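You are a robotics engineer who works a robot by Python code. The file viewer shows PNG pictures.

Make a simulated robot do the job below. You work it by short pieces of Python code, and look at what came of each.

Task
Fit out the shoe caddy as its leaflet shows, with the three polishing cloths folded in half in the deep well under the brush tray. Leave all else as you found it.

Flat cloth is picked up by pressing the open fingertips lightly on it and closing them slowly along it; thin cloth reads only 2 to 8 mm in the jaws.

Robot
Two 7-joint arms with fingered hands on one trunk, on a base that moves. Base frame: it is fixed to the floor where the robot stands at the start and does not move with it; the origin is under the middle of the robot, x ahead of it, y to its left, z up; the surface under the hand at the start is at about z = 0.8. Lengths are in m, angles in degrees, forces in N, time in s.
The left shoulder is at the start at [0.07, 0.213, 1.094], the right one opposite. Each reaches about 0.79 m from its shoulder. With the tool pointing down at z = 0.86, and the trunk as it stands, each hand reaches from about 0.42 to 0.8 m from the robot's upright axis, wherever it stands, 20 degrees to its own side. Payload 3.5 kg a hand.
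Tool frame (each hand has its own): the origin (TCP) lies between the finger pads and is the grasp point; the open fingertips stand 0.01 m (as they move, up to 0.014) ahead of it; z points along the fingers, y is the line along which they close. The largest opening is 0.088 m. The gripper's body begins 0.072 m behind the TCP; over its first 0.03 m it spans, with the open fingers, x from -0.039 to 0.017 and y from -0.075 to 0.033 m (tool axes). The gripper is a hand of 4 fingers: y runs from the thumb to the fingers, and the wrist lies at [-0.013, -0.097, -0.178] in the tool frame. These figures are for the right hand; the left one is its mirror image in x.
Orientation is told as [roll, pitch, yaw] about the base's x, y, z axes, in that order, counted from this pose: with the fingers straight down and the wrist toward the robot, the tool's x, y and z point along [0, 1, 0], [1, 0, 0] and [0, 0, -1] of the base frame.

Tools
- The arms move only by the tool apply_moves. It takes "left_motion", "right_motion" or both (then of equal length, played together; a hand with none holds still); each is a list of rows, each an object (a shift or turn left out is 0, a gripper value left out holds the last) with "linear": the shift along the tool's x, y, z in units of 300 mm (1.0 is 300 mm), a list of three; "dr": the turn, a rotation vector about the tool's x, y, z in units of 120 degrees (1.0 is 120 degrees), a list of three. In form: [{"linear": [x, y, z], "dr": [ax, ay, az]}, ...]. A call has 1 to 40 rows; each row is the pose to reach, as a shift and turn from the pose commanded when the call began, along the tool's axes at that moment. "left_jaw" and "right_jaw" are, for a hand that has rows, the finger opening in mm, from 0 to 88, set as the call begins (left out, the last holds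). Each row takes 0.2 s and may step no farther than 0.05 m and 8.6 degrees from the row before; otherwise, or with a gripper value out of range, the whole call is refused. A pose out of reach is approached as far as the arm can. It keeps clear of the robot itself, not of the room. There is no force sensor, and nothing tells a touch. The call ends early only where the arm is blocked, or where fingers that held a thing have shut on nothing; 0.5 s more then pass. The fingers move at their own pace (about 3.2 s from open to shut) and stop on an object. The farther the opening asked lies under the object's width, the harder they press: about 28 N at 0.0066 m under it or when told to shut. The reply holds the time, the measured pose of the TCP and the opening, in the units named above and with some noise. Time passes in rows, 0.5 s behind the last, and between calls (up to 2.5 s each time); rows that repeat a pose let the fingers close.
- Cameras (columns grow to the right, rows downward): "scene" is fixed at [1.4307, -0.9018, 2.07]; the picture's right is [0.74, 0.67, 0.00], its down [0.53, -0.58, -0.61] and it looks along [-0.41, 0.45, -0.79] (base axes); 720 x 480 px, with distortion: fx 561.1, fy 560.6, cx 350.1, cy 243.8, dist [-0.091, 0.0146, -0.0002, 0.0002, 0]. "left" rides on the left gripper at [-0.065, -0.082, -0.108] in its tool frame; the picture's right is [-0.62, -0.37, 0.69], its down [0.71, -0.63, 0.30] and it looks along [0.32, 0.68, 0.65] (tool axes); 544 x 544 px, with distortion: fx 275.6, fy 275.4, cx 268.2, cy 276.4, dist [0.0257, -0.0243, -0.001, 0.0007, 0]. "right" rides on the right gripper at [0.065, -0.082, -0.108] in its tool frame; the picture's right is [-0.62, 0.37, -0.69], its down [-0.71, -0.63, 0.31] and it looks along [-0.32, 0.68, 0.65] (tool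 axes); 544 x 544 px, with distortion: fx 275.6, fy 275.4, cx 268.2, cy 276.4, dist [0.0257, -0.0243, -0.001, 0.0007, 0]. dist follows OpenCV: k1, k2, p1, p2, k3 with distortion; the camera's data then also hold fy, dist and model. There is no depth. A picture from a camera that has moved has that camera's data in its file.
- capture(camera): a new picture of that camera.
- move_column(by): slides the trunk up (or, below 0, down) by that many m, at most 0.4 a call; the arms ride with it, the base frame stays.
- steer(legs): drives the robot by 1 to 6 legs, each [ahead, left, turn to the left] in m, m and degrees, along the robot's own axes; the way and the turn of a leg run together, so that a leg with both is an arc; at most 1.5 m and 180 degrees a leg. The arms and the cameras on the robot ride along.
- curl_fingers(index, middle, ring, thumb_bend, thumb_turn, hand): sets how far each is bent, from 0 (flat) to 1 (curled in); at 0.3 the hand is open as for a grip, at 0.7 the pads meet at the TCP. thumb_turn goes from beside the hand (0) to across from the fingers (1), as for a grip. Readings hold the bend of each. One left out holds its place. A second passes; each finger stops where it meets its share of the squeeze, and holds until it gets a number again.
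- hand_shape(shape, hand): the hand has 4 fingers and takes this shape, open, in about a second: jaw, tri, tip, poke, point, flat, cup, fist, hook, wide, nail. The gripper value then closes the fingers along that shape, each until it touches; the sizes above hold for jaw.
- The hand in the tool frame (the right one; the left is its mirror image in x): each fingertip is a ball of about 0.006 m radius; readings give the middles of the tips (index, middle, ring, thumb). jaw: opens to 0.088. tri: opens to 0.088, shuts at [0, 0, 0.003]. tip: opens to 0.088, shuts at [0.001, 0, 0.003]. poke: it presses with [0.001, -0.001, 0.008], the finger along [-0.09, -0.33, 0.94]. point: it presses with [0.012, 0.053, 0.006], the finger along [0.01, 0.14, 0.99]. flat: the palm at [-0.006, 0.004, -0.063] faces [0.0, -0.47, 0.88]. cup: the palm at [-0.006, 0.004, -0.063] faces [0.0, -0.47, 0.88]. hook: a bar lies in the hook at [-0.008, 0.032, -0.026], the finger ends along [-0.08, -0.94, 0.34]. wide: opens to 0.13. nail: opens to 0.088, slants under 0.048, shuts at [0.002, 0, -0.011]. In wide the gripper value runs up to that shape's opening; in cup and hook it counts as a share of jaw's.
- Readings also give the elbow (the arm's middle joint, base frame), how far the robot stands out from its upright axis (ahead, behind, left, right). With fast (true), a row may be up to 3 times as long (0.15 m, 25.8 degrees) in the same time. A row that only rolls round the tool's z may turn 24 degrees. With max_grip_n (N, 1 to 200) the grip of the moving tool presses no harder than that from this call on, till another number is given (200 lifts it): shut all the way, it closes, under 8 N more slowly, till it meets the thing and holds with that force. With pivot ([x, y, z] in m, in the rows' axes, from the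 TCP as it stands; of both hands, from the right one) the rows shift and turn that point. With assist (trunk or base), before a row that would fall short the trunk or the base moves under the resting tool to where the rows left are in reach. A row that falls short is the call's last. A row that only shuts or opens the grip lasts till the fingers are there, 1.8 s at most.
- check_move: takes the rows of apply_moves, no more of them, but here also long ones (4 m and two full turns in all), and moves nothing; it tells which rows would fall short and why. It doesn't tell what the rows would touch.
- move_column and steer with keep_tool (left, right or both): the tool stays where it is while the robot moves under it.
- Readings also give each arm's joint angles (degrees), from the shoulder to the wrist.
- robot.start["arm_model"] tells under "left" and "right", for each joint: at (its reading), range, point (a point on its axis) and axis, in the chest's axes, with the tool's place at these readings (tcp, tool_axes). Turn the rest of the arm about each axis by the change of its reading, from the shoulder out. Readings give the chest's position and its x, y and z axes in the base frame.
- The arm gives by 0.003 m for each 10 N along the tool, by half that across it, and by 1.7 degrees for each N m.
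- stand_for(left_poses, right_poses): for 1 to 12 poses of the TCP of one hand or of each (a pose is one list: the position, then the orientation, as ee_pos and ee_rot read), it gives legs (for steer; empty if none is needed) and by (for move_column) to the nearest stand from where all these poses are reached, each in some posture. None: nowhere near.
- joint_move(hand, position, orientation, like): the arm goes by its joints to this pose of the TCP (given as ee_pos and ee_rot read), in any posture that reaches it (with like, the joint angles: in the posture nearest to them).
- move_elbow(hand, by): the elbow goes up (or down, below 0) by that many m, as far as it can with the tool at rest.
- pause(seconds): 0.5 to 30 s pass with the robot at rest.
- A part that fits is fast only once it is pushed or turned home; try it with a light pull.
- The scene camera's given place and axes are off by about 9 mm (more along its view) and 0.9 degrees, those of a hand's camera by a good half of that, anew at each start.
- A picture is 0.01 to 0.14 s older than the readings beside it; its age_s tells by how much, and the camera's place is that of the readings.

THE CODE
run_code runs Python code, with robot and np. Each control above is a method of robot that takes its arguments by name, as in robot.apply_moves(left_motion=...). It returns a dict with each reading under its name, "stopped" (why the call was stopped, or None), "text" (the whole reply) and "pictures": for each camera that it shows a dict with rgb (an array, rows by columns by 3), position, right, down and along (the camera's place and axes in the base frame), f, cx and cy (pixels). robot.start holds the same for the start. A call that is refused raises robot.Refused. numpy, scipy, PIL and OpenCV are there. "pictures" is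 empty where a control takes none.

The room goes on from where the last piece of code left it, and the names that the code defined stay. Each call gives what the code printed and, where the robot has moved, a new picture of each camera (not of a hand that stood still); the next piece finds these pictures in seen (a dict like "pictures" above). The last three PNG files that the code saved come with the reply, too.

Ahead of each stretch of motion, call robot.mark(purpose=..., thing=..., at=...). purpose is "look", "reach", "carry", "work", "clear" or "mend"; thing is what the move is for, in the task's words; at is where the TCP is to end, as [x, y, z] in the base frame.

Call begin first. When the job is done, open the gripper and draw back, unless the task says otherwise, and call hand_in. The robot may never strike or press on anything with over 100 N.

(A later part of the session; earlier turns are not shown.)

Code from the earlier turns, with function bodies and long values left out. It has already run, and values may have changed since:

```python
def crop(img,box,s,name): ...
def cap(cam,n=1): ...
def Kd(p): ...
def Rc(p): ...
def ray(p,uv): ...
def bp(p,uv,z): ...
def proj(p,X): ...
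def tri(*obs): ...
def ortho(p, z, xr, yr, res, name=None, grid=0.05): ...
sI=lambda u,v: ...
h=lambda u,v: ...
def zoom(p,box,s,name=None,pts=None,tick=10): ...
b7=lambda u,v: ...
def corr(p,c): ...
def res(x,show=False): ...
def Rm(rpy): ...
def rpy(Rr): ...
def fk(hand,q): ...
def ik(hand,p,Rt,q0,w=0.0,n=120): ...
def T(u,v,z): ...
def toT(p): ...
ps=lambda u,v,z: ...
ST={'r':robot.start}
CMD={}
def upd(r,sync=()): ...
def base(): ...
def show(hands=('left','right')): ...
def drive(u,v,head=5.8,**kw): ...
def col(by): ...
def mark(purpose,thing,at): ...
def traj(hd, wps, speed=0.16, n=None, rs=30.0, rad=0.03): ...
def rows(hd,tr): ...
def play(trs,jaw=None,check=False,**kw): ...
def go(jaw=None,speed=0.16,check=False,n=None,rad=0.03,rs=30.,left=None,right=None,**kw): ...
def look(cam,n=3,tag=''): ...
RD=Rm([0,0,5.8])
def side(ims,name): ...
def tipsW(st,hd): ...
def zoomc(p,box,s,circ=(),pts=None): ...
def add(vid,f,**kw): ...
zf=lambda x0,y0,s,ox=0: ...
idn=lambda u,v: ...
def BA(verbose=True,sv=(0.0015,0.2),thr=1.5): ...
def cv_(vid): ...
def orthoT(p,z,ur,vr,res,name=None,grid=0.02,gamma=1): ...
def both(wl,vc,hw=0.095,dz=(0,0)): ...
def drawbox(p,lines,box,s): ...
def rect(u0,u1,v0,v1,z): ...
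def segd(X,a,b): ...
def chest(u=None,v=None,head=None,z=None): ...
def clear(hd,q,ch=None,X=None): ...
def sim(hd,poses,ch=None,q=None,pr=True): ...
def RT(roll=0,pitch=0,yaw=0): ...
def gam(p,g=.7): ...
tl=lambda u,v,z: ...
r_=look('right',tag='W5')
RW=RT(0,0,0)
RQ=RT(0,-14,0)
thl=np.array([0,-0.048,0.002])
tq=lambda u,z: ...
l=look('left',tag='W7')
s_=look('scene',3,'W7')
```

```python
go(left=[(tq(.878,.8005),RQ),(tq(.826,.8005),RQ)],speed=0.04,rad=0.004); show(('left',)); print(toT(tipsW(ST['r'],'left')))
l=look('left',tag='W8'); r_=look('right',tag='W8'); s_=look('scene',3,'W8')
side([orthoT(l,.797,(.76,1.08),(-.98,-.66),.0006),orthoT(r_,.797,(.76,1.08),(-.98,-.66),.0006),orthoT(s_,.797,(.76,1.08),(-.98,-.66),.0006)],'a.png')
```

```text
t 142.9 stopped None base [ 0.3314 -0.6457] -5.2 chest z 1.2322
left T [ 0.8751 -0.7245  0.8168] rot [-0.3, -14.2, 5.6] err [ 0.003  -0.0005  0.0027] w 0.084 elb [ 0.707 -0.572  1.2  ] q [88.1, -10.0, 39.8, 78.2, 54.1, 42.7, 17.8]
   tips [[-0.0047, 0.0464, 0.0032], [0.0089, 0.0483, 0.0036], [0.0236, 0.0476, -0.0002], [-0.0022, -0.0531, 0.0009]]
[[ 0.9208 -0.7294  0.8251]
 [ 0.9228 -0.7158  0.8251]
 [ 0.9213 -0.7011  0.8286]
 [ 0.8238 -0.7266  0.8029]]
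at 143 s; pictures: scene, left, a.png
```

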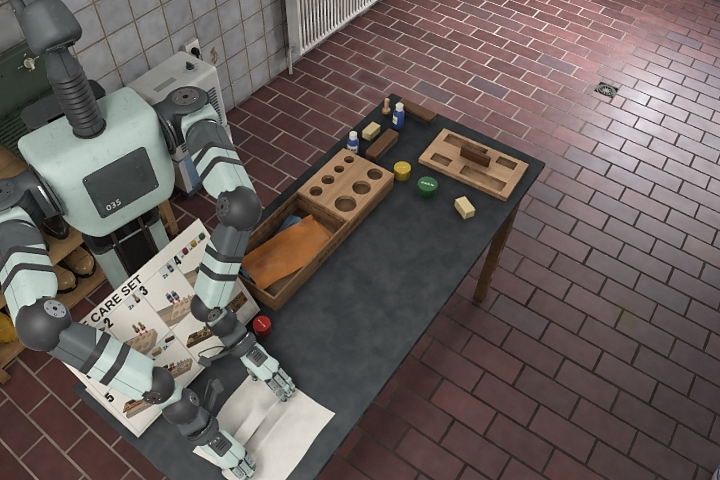

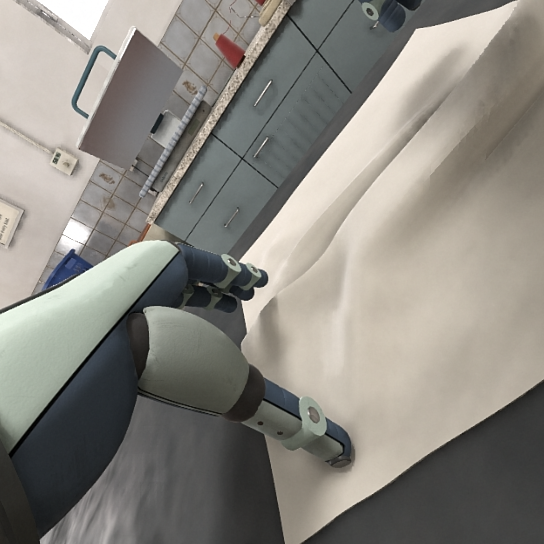

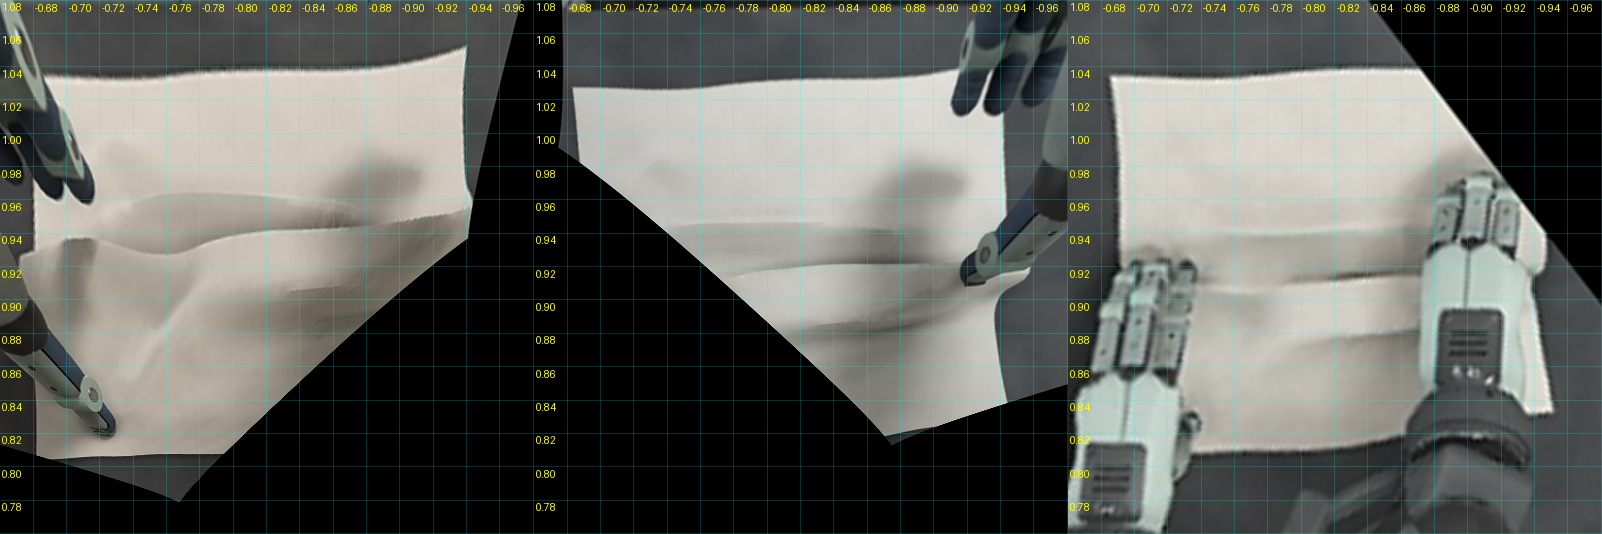

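```python
RW=RT(0,0.4,0)
go(left=[(tq(.828,.83),RQ),(T(.919,-.719,.835),RW)],right=[(T(.929,-.899,.838),RW)],jaw={'left':58,'right':66},n=9); show()
mark('work','white polishing cloth',T(.925,-.81,.805))
go(left=[(T(.919,-.719,.805),RW)],right=[(T(.929,-.899,.8055),RW)],speed=0.04); show()
go(left=[(T(.919,-.719,.805),RW)],right=[(T(.931,-.899,.8055),RW)],jaw=20,n=9); show()
l=look('left',tag='W9'); r_=look('right',tag='W9'); s_=look('scene',3,'W9')
side([orthoT(l,.797,(.76,1.08),(-.98,-.66),.0006),orthoT(r_,.797,(.76,1.08),(-.98,-.66),.0006),orthoT(s_,.797,(.76,1.08),(-.98,-.66),.0006)],'a.png')
side([zoom(l,(200,200,450,480),3),zoom(r_,(100,200,350,480),3)],'b.png')
```

```text
t 145.2 stopped None base [ 0.3315 -0.6457] -5.2 chest z 1.2322
left T [ 0.9197 -0.7197  0.8347] rot [0.0, 0.0, 5.7] err [ 0.0007 -0.0007 -0.0003] w 0.0573 elb [ 0.718 -0.551  1.224] q [92.7, -5.4, 41.2, 67.6, 44.5, 17.9, 0.9]
   tips [[-0.0053, 0.0352, 0.0027], [0.0082, 0.0346, 0.0029], [0.0238, 0.0349, 0.0004], [-0.0004, -0.0348, 0.0022]]
right T [ 0.9281 -0.9002  0.8374] rot [-0.3, 0.0, 5.9] err [-0.0009 -0.0012 -0.0006] w 0.0655 elb [ 0.631 -0.984  1.221] q [92.0, 15.8, 41.5, 68.0, 20.6, 10.6, -40.6]
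   tips [[0.0053, 0.0392, 0.0029], [-0.0089, 0.0394, 0.0031], [-0.0222, 0.0392, 0.0001], [-0.0005, -0.0405, 0.0033]]
t 146.7 stopped None base [ 0.3316 -0.6456] -5.1 chest z 1.2326
left T [ 0.9204 -0.7196  0.8078] rot [0.0, -0.2, 5.8] err [ 0.0014 -0.0006  0.0028] w 0.0573 elb [ 0.713 -0.558  1.2  ] q [88.0, -7.0, 39.1, 62.0, 41.9, 17.9, -0.4]
   tips [[-0.0053, 0.0352, 0.0027], [0.0097, 0.0352, 0.0031], [0.0238, 0.0349, 0.0004], [-0.0004, -0.0353, 0.0021]]
right T [ 0.9281 -0.8996  0.8067] rot [0.0, 0.0, 5.8] err [-0.0009 -0.0006  0.0012] w 0.0655 elb [ 0.633 -0.973  1.195] q [86.9, 13.7, 40.5, 61.6, 17.5, 9.3, -41.3]
   tips [[0.0053, 0.0392, 0.0029], [-0.0089, 0.0394, 0.0031], [-0.0222, 0.0392, 0.0001], [-0.0005, -0.0405, 0.0033]]
t 149.7 stopped None base [ 0.3315 -0.6457] -5.2 chest z 1.2324
left T [ 0.9211 -0.7205  0.8078] rot [-0.3, -0.1, 5.8] err [ 0.0021 -0.0015  0.0028] w 0.0088 elb [ 0.714 -0.557  1.2  ] q [88.1, -6.9, 39.2, 62.0, 41.6, 17.8, -0.5]
   tips [[-0.0054, 0.0071, 0.0032], [0.0087, 0.0081, 0.0031], [0.0228, 0.0026, 0.0019], [0.0004, -0.0099, 0.0013]]
right T [ 0.9314 -0.8987  0.8069] rot [0.2, 0.0, 5.9] err [0.0004 0.0003 0.0014] w 0.0094 elb [ 0.633 -0.971  1.193] q [86.7, 13.3, 40.6, 60.7, 17.5, 8.7, -41.3]
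   tips [[0.0053, 0.0041, 0.0032], [-0.0094, 0.0124, 0.004], [-0.0223, 0.0036, 0.0005], [0.0001, -0.0107, 0.0024]]
at 150 s; pictures: scene, right, left, a.png, b.png
```

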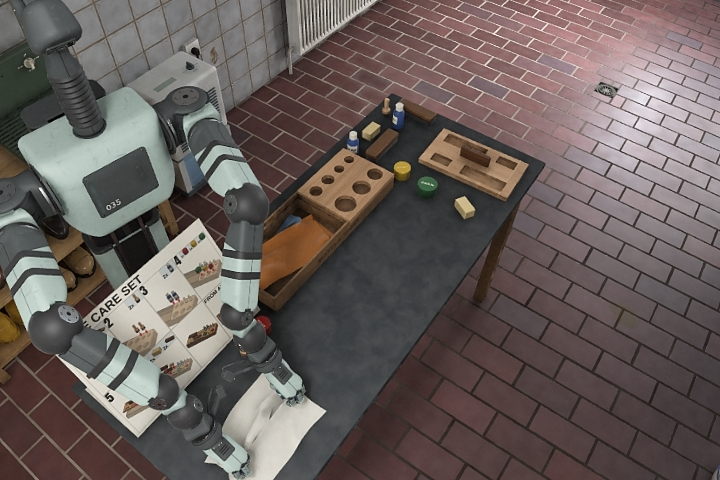

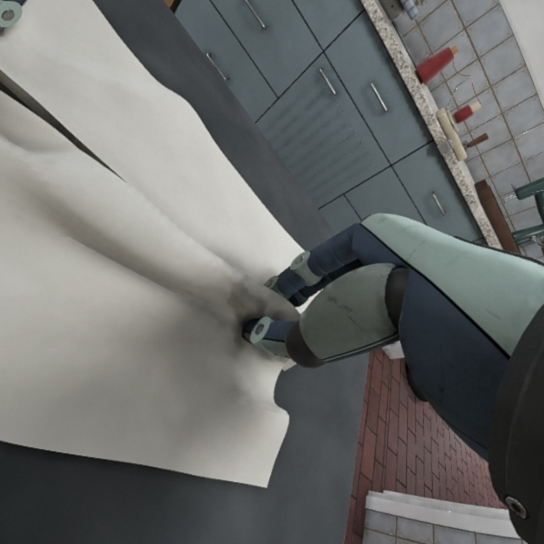

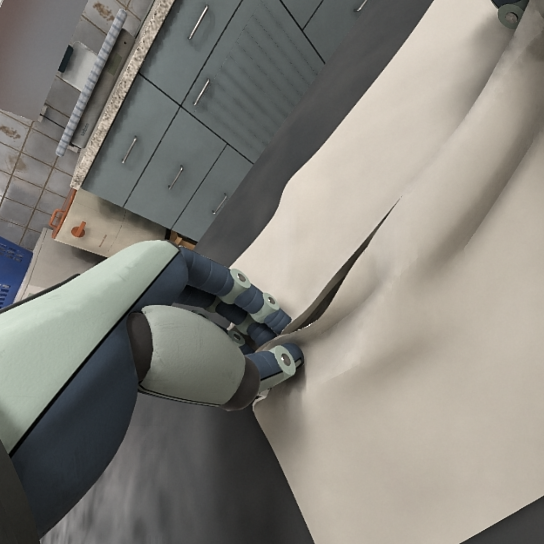

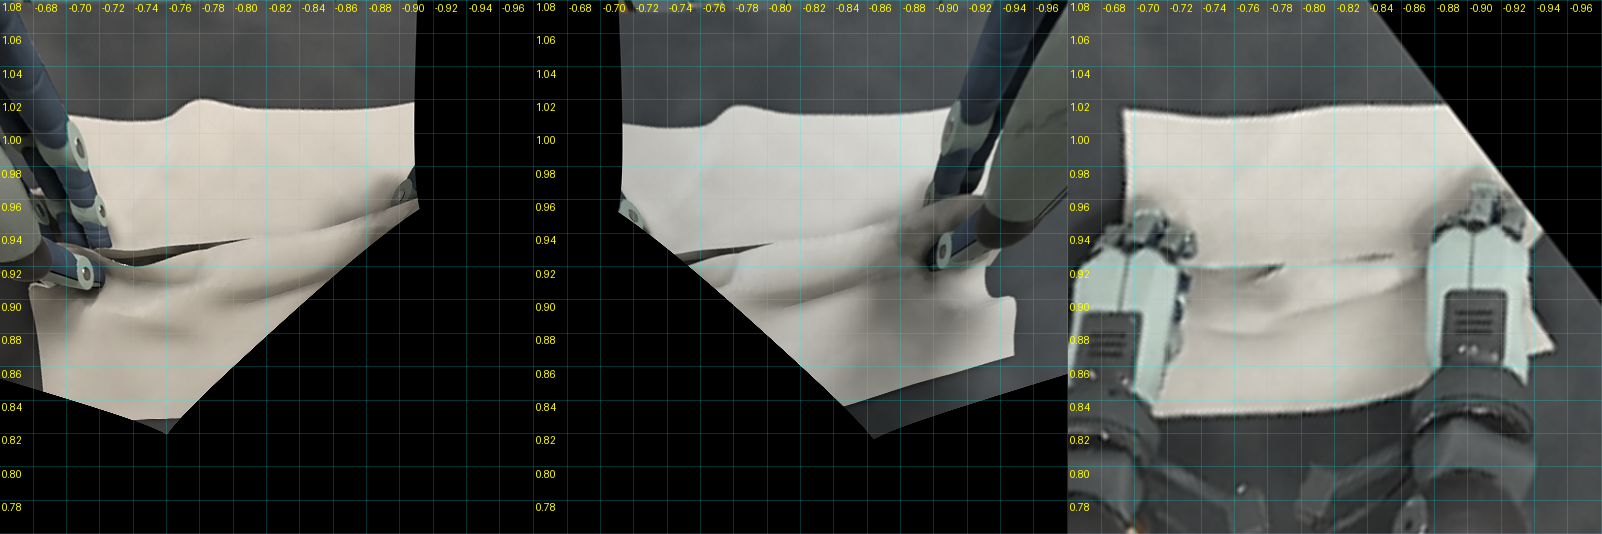

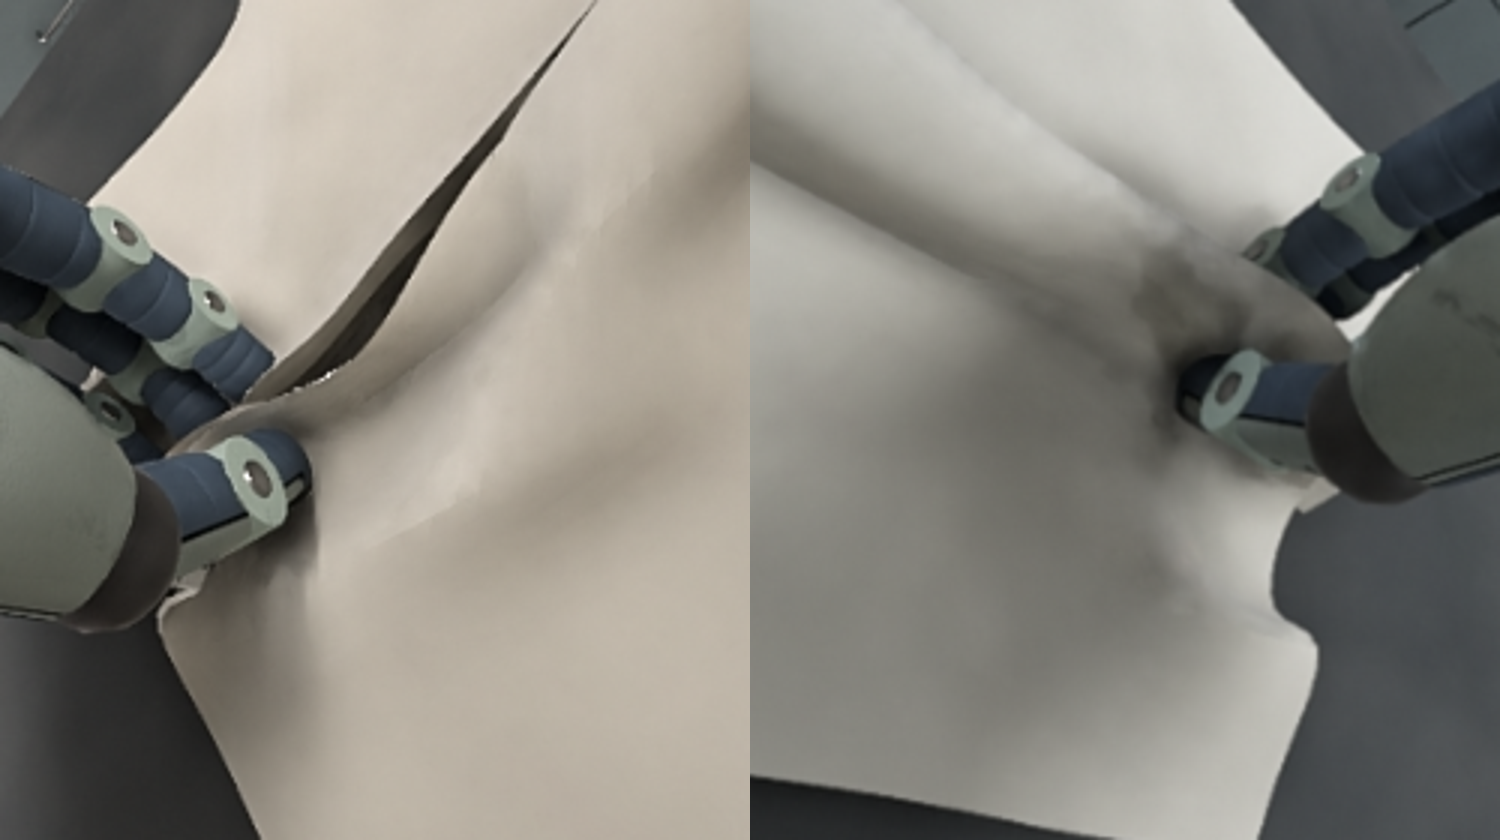

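```python
go(left=[(T(.920,-.719,.806),RW)],right=[(T(.931,-.899,.8062),RW)],jaw=3,n=2); show()
go(left=[(T(.921,-.719,.86),RW),(T(.925,-.716,1.0),RD)],right=[(T(.931,-.899,.86),RW),(T(.925,-.903,1.0),RD)],speed=0.08); show()
s_=look('scene',3,'liftW'); zoom(s_,(150,300,350,480),5,'a.png')
```

```text
t 150.8 stopped None base [ 0.3314 -0.6457] -5.1 chest z 1.2325
left T [ 0.9212 -0.7192  0.8077] rot [-0.2, 0.0, 5.8] err [ 0.0012 -0.0002  0.0017] w 0.0036 elb [ 0.714 -0.557  1.2  ] q [88.1, -6.8, 39.1, 61.9, 41.6, 17.6, -0.6]
   tips [[-0.0081, 0.006, 0.003], [0.009, 0.005, 0.002], [0.0237, 0.0004, 0.001], [-0.0025, -0.0068, 0.0009]]
right T [ 0.9309 -0.8992  0.8073] rot [0.1, 0.0, 5.9] err [-0.0001 -0.0002  0.0011] w 0.0034 elb [ 0.633 -0.972  1.194] q [86.7, 13.3, 40.5, 60.8, 17.5, 8.8, -41.3]
   tips [[0.0068, 0.003, 0.0037], [-0.009, 0.0096, 0.0019], [-0.0241, 0.0021, 0.0009], [0.0, -0.0077, 0.0015]]
t 154.5 stopped None base [ 0.3315 -0.6457] -5.2 chest z 1.2322
left T [ 0.9248 -0.7167  1.0001] rot [0.0, -0.2, 5.7] err [-0.0002 -0.0007  0.0001] w 0.0 elb [ 0.707 -0.518  1.34 ] q [114.8, 1.2, 50.9, 82.0, 56.2, 7.9, 2.1]
   tips [[-0.005, 0.0048, 0.0034], [0.0091, 0.0035, 0.0032], [0.0227, -0.0015, 0.0007], [-0.0013, -0.0087, 0.0024]]
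right T [ 0.9235 -0.9037  0.9986] rot [-0.2, -0.1, 5.8] err [-0.0015 -0.0007 -0.0014] w 0.0005 elb [ 0.599 -1.01   1.33 ] q [114.2, 22.6, 46.7, 83.8, 35.4, 4.1, -36.6]
   tips [[0.0051, 0.0005, 0.003], [-0.0092, 0.0101, 0.0034], [-0.0236, -0.0007, 0.0009], [-0.0018, -0.011, 0.003]]
at 155 s; pictures: scene, right, left, a.png
```

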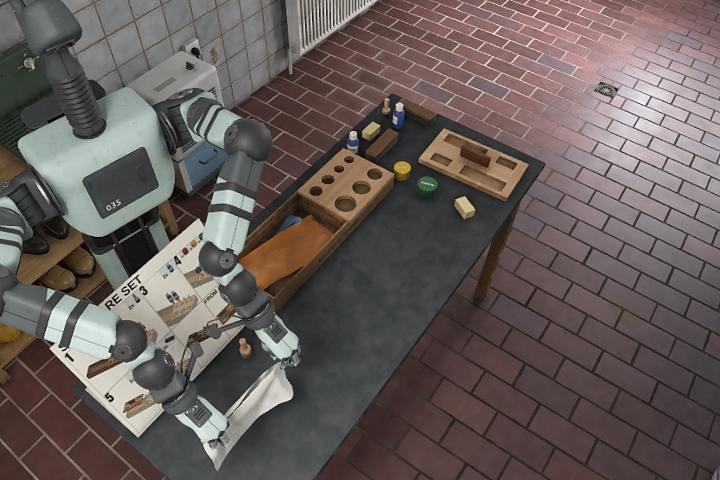

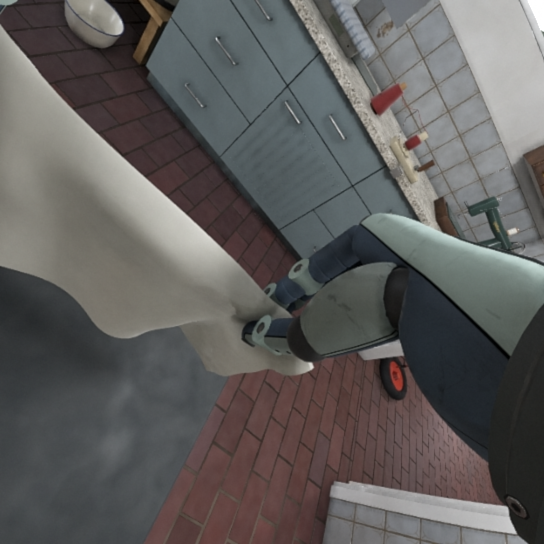

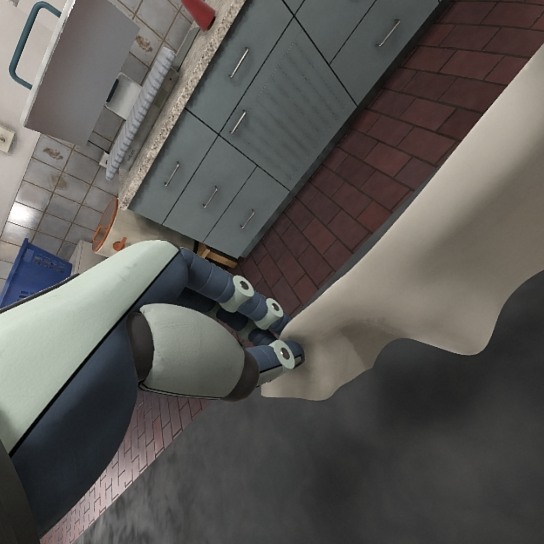

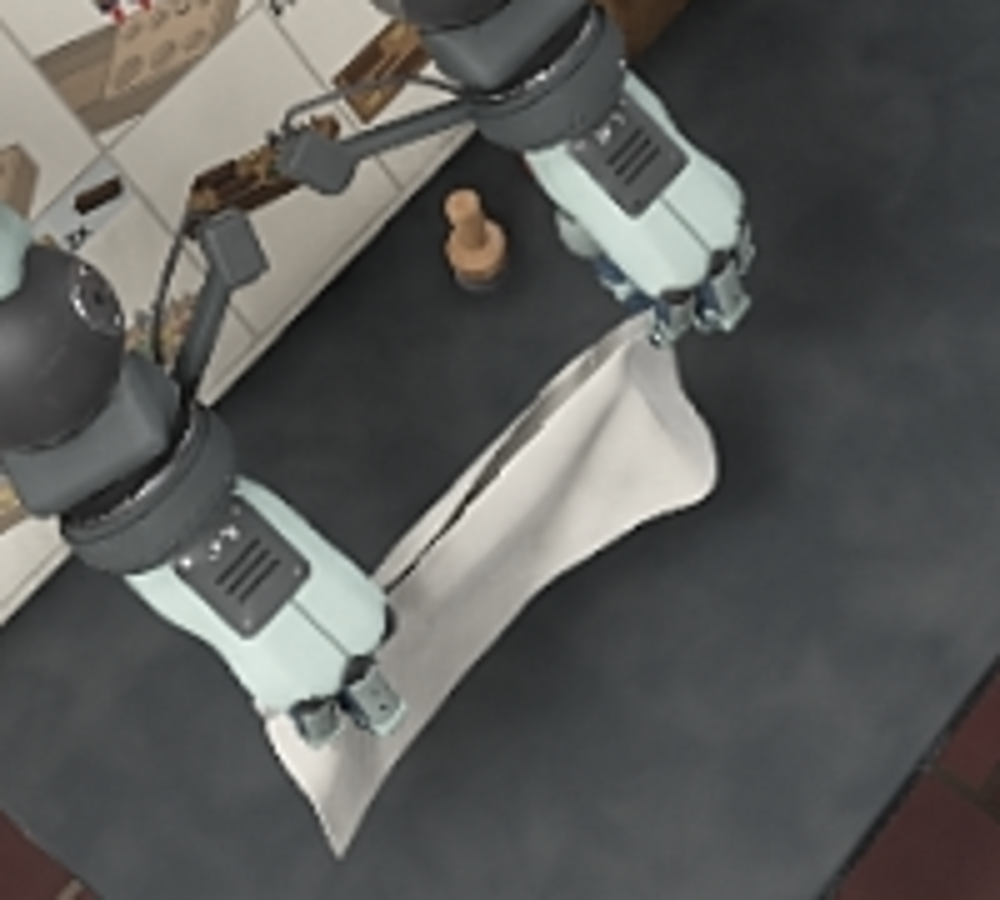

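```python
mark('carry','white polishing cloth',T(.63,-.398,.84))
drive(0.178,-0.395,5.8); show()
go(**both([(.775,.975,RD),(.745,.945,RD),(.70,.918,RD),(.665,.885,RD)],-.398,hw=.095),speed=0.08); show()
print(clear('right',ST['r']['right_joint angles']))
s_=look('scene',3,'layW1'); zoom(s_,(210,170,370,320),6,'a.png')
```

```text
t 157.6 stopped None base [ 0.1746 -0.3902] 6.0 chest z 1.2323
left T [ 0.7727 -0.345   1.0002] rot [-0.2, -0.4, 16.8] err [0. 0. 0.] w 0.0 elb [ 0.521 -0.192  1.34 ] q [114.8, 1.5, 50.9, 82.5, 56.0, 8.3, 2.4]
   tips [[-0.005, 0.0048, 0.0034], [0.0091, 0.0035, 0.0032], [0.0227, -0.0015, 0.0007], [-0.0013, -0.0087, 0.0024]]
right T [ 0.8072 -0.5291  0.9989] rot [-0.2, -0.2, 16.9] err [0. 0. 0.] w 0.0005 elb [ 0.511 -0.696  1.33 ] q [114.3, 22.6, 46.7, 84.0, 35.4, 4.2, -36.6]
   tips [[0.0051, 0.0005, 0.003], [-0.0092, 0.0101, 0.0034], [-0.0236, -0.0007, 0.0009], [-0.0018, -0.011, 0.003]]
t 161.1 stopped None base [ 0.1746 -0.3902] 6.0 chest z 1.2328
left T [ 0.6648 -0.3031  0.8853] rot [0.0, -0.1, 5.9] err [-0.0002 -0.0001  0.0003] w 0.0 elb [ 0.532 -0.137  1.295] q [106.3, 11.3, 42.7, 109.6, 45.5, 35.3, 2.7]
   tips [[-0.005, 0.0048, 0.0034], [0.0091, 0.0035, 0.0032], [0.0227, -0.0015, 0.0007], [-0.0013, -0.0087, 0.0024]]
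right T [ 0.6647 -0.4928  0.8844] rot [0.1, -0.2, 5.9] err [-0.0003  0.0002 -0.0006] w 0.0005 elb [ 0.53  -0.672  1.284] q [104.1, 17.6, 45.6, 111.0, 46.3, 37.7, -2.8]
   tips [[0.0051, 0.0005, 0.003], [-0.0092, 0.0101, 0.0034], [-0.0236, -0.0007, 0.0009], [-0.0018, -0.011, 0.003]]
[0.172 0.061 0.034 0.036 0.048]
at 161 s; pictures: scene, right, left, a.png
```

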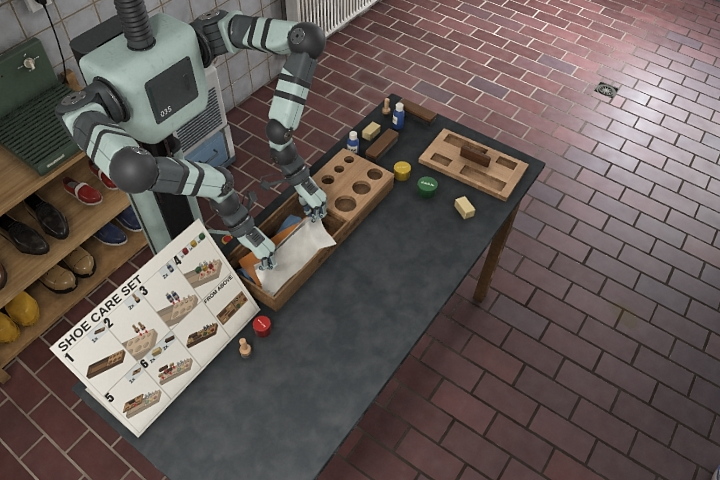

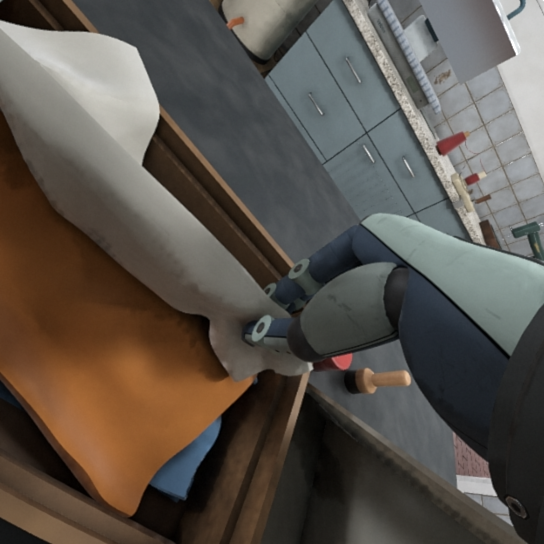

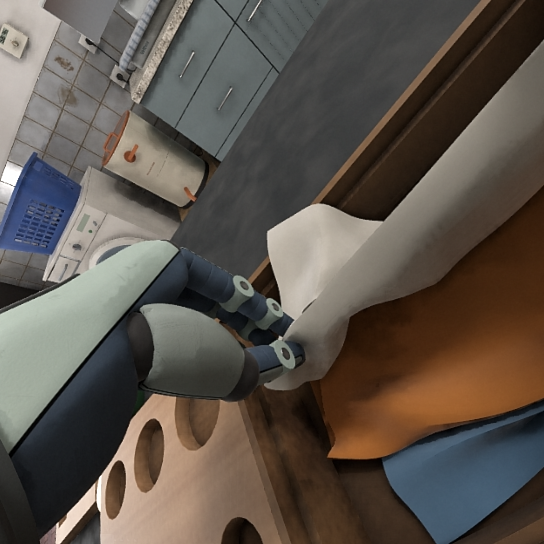

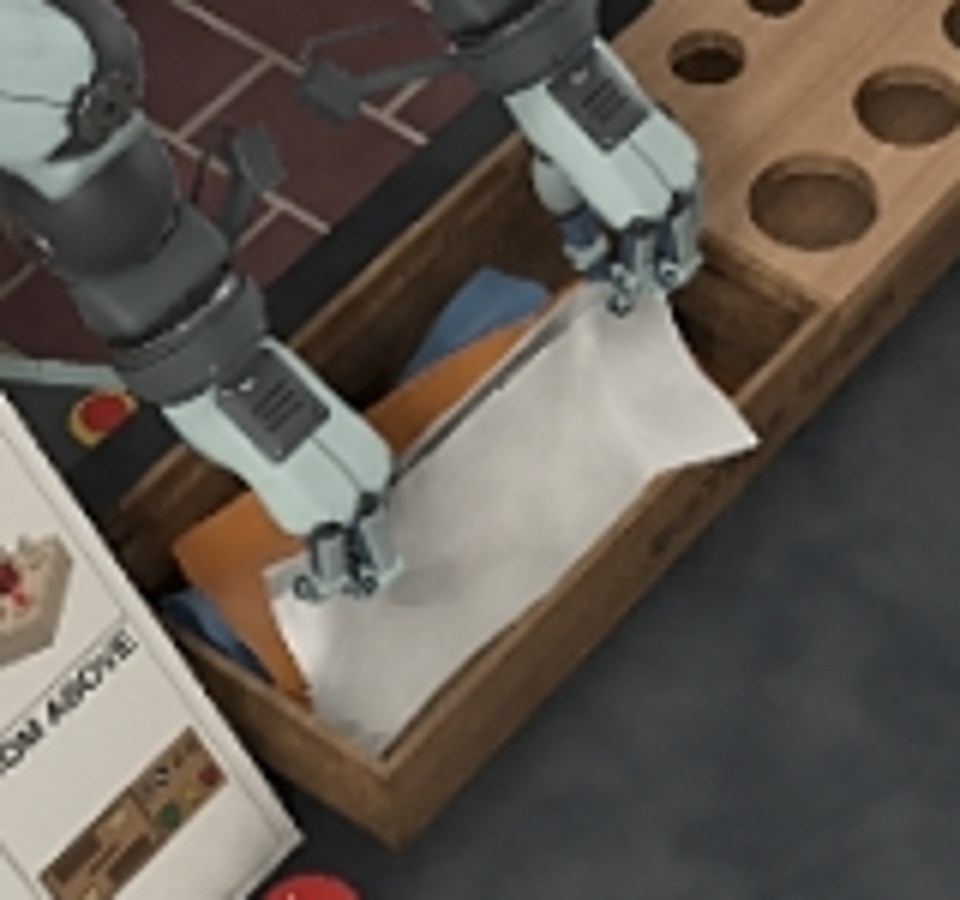

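```python
go(**both([(.64,.864,RD),(.618,.841,RD)],-.398,hw=.095),speed=0.05); show()
s_=look('scene',3,'layW2'); zoom(s_,(210,170,370,320),6,'a.png')
```

```text
t 163.3 stopped None base [ 0.1746 -0.3902] 6.0 chest z 1.2329
left T [ 0.6181 -0.3027  0.8408] rot [0.0, -0.1, 5.9] err [ 0.0001  0.0003 -0.0002] w 0.0 elb [ 0.539 -0.153  1.26 ] q [99.4, 8.2, 40.1, 113.2, 47.4, 45.1, 9.8]
   tips [[-0.005, 0.0048, 0.0034], [0.0091, 0.0035, 0.0032], [0.0227, -0.0015, 0.0007], [-0.0013, -0.0087, 0.0024]]
right T [ 0.6177 -0.4924  0.8409] rot [0.1, -0.2, 6.0] err [-0.0003  0.0006 -0.0001] w 0.0005 elb [ 0.536 -0.66   1.25 ] q [97.5, 14.9, 42.6, 114.8, 47.0, 47.9, 3.3]
   tips [[0.0051, 0.0005, 0.003], [-0.0092, 0.0101, 0.0034], [-0.0236, -0.0007, 0.0009], [-0.0018, -0.011, 0.003]]
at 163 s; pictures: scene, right, left, a.png
```

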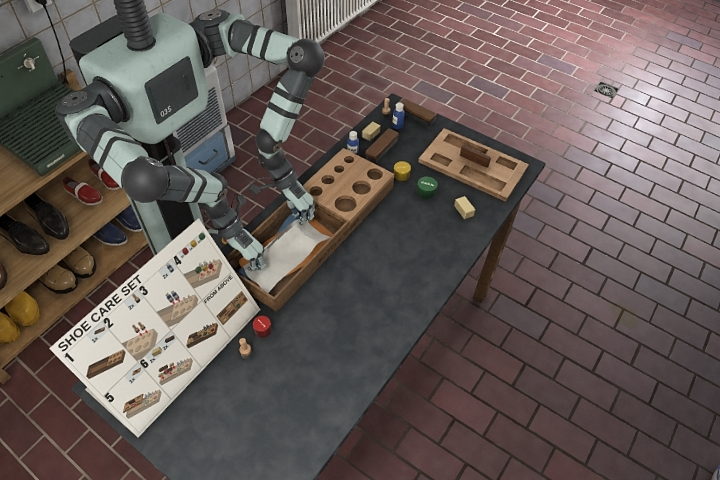

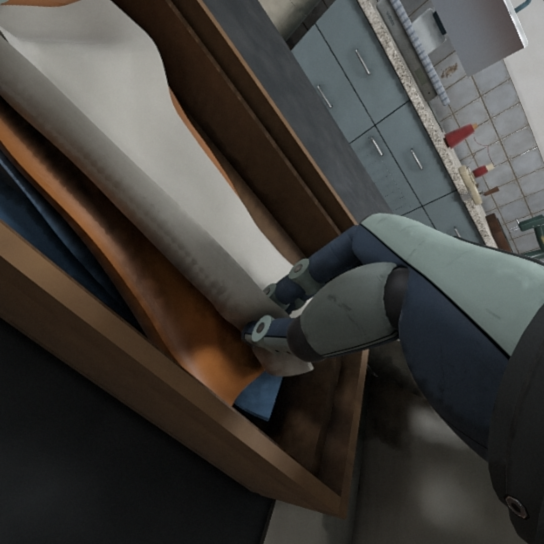

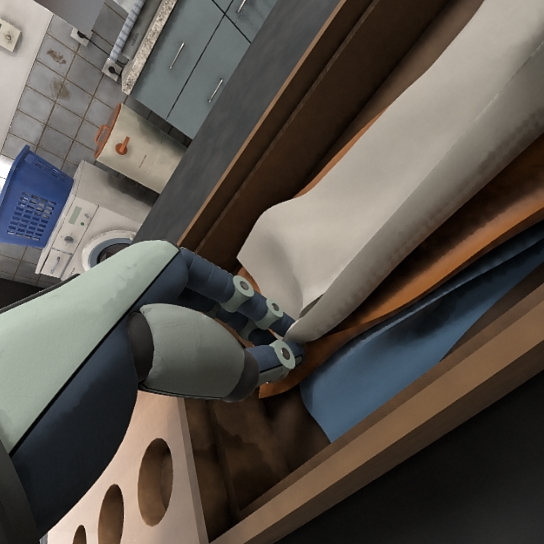

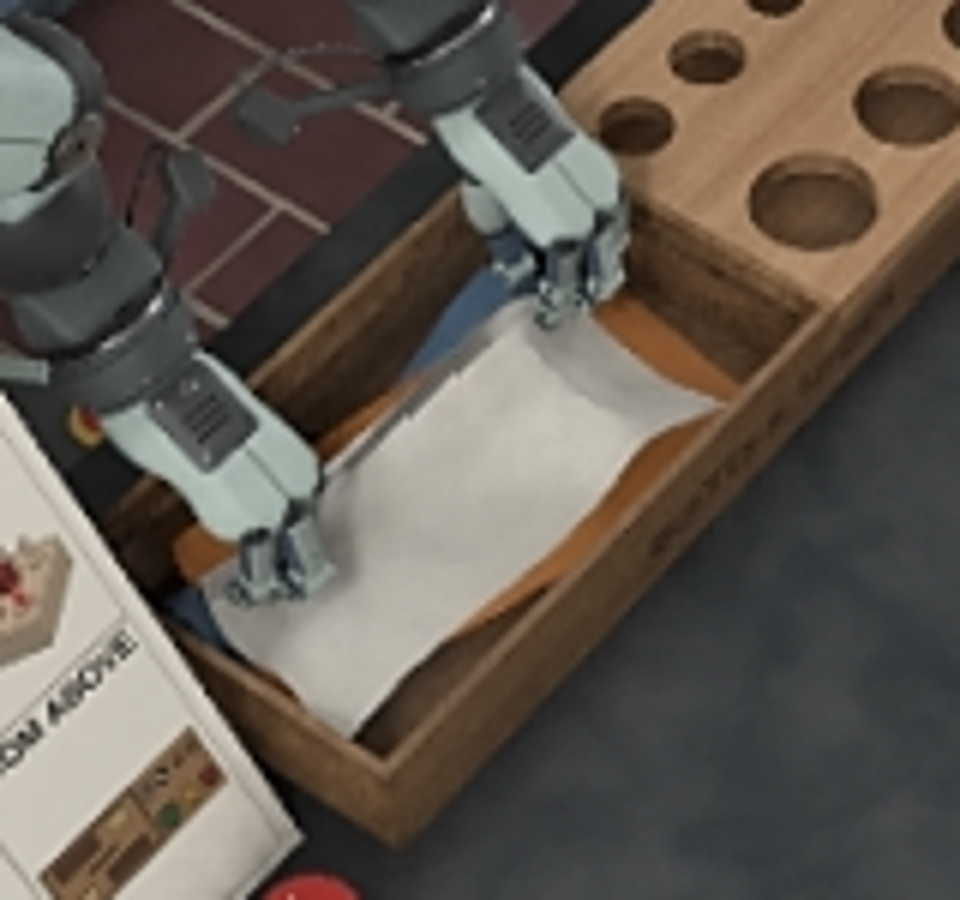

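```python
mark('clear','white polishing cloth',T(.66,-.398,.96))
go(**both([(.619,.838,RD)],-.398,hw=.097),jaw=50,n=7)
go(**both([(.620,.875,RD)],-.398,hw=.097),speed=0.04); show()
s_=look('scene',3,'layW3'); zoom(s_,(210,170,370,320),6,'a.png')
```

```text
t 167.3 stopped None base [ 0.1746 -0.3902] 6.0 chest z 1.2317
left T [ 0.6197 -0.3007  0.8745] rot [0.0, 0.0, 5.9] err [-0.0003  0.0003 -0.0005] w 0.0507 elb [ 0.534 -0.147  1.288] q [105.2, 9.6, 42.4, 117.9, 50.9, 41.8, 12.6]
   tips [[-0.0054, 0.031, 0.0021], [0.0109, 0.0311, 0.0036], [0.0233, 0.0311, 0.0001], [0.0011, -0.0303, 0.0034]]
right T [ 0.6198 -0.4951  0.875 ] rot [0.1, -0.2, 6.0] err [-0.0002 -0.0001  0.    ] w 0.0488 elb [ 0.532 -0.667  1.276] q [102.9, 16.7, 45.2, 119.3, 51.8, 44.5, 6.5]
   tips [[0.0058, 0.0301, 0.0029], [-0.0086, 0.0308, 0.003], [-0.0229, 0.0321, -0.0004], [-0.0008, -0.0316, 0.0011]]
at 167 s; pictures: scene, right, left, a.png
```

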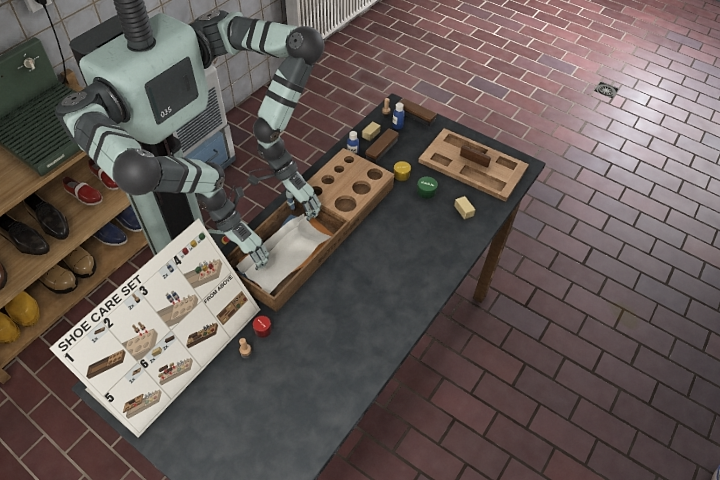

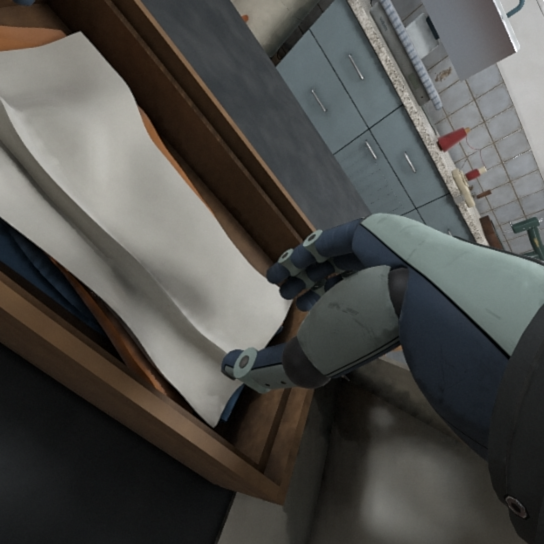

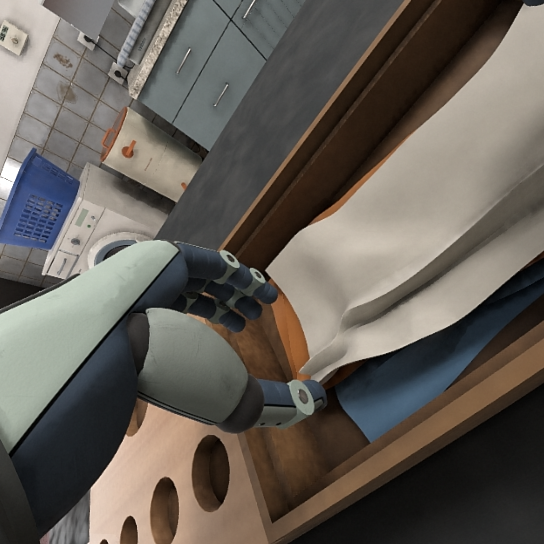

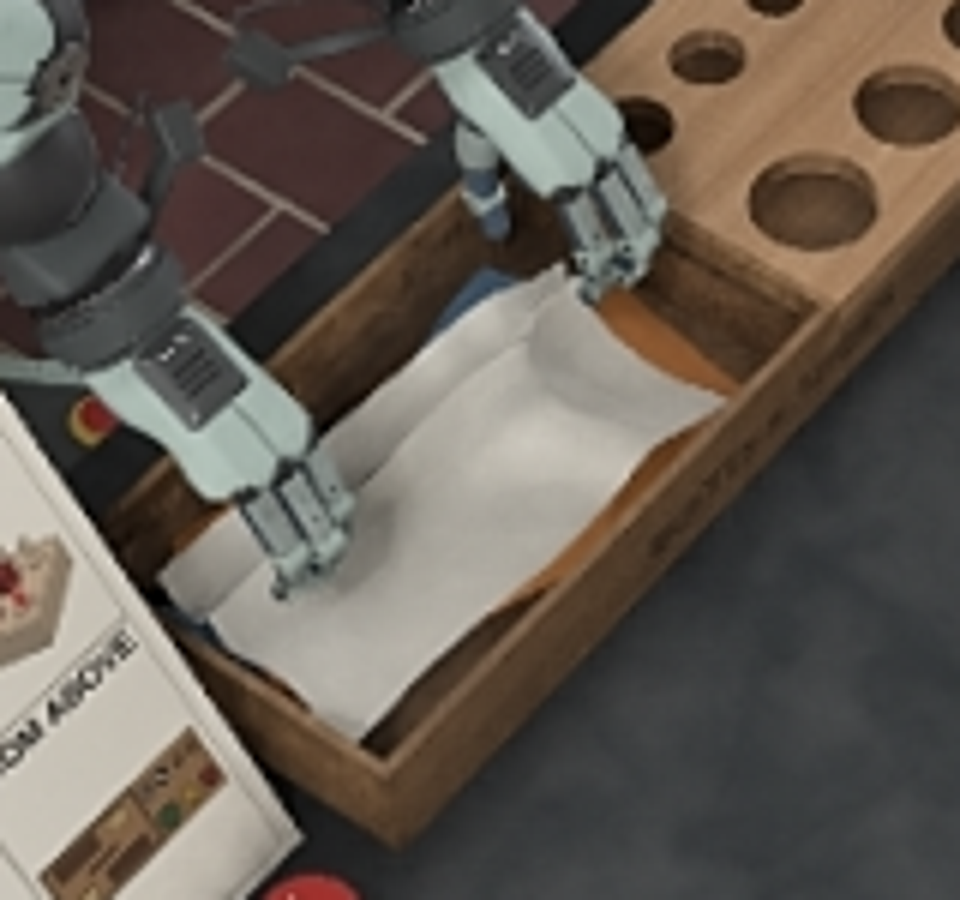

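```python
go(**both([(.622,.90,RD),(.68,.97,RD)],-.398,hw=.097),speed=0.1); show()
s_=look('scene',4,'laidW'); r_=look('right',tag='laidW'); l=look('left',tag='laidW')
side([orthoT(l,.822,(.53,.77),(-.58,-.22),.0005,gamma=.8),orthoT(r_,.822,(.53,.77),(-.58,-.22),.0005,gamma=.8)],'a.png')
side([orthoT(s_,.822,(.53,.77),(-.58,-.22),.0005,gamma=.9),zoom(s_,(235,205,335,305),8)],'b.png')
side([zoom(gam(l,.8),(290,200,544,544),3),zoom(gam(r_,.8),(0,200,270,544),3)],'c.png')
```

```text
t 169.2 stopped None base [ 0.1746 -0.3902] 6.0 chest z 1.2322
left T [ 0.68   -0.3006  0.9699] rot [0.0, -0.1, 5.8] err [ 0.      0.0004 -0.0001] w 0.0507 elb [ 0.509 -0.118  1.354] q [118.5, 15.5, 48.1, 113.6, 50.9, 24.4, 2.6]
   tips [[-0.0054, 0.031, 0.0021], [0.0109, 0.0311, 0.0036], [0.0233, 0.0311, 0.0001], [0.0011, -0.0303, 0.0034]]
right T [ 0.6797 -0.4945  0.97  ] rot [0.1, -0.2, 5.9] err [-0.0003  0.0005  0.    ] w 0.0488 elb [ 0.508 -0.688  1.341] q [116.1, 21.2, 51.4, 114.9, 53.7, 26.5, -1.4]
   tips [[0.0058, 0.0301, 0.0029], [-0.0086, 0.0308, 0.003], [-0.0229, 0.0321, -0.0004], [-0.0008, -0.0316, 0.0011]]
at 169 s; pictures: scene, right, left, a.png, b.png, c.png
```

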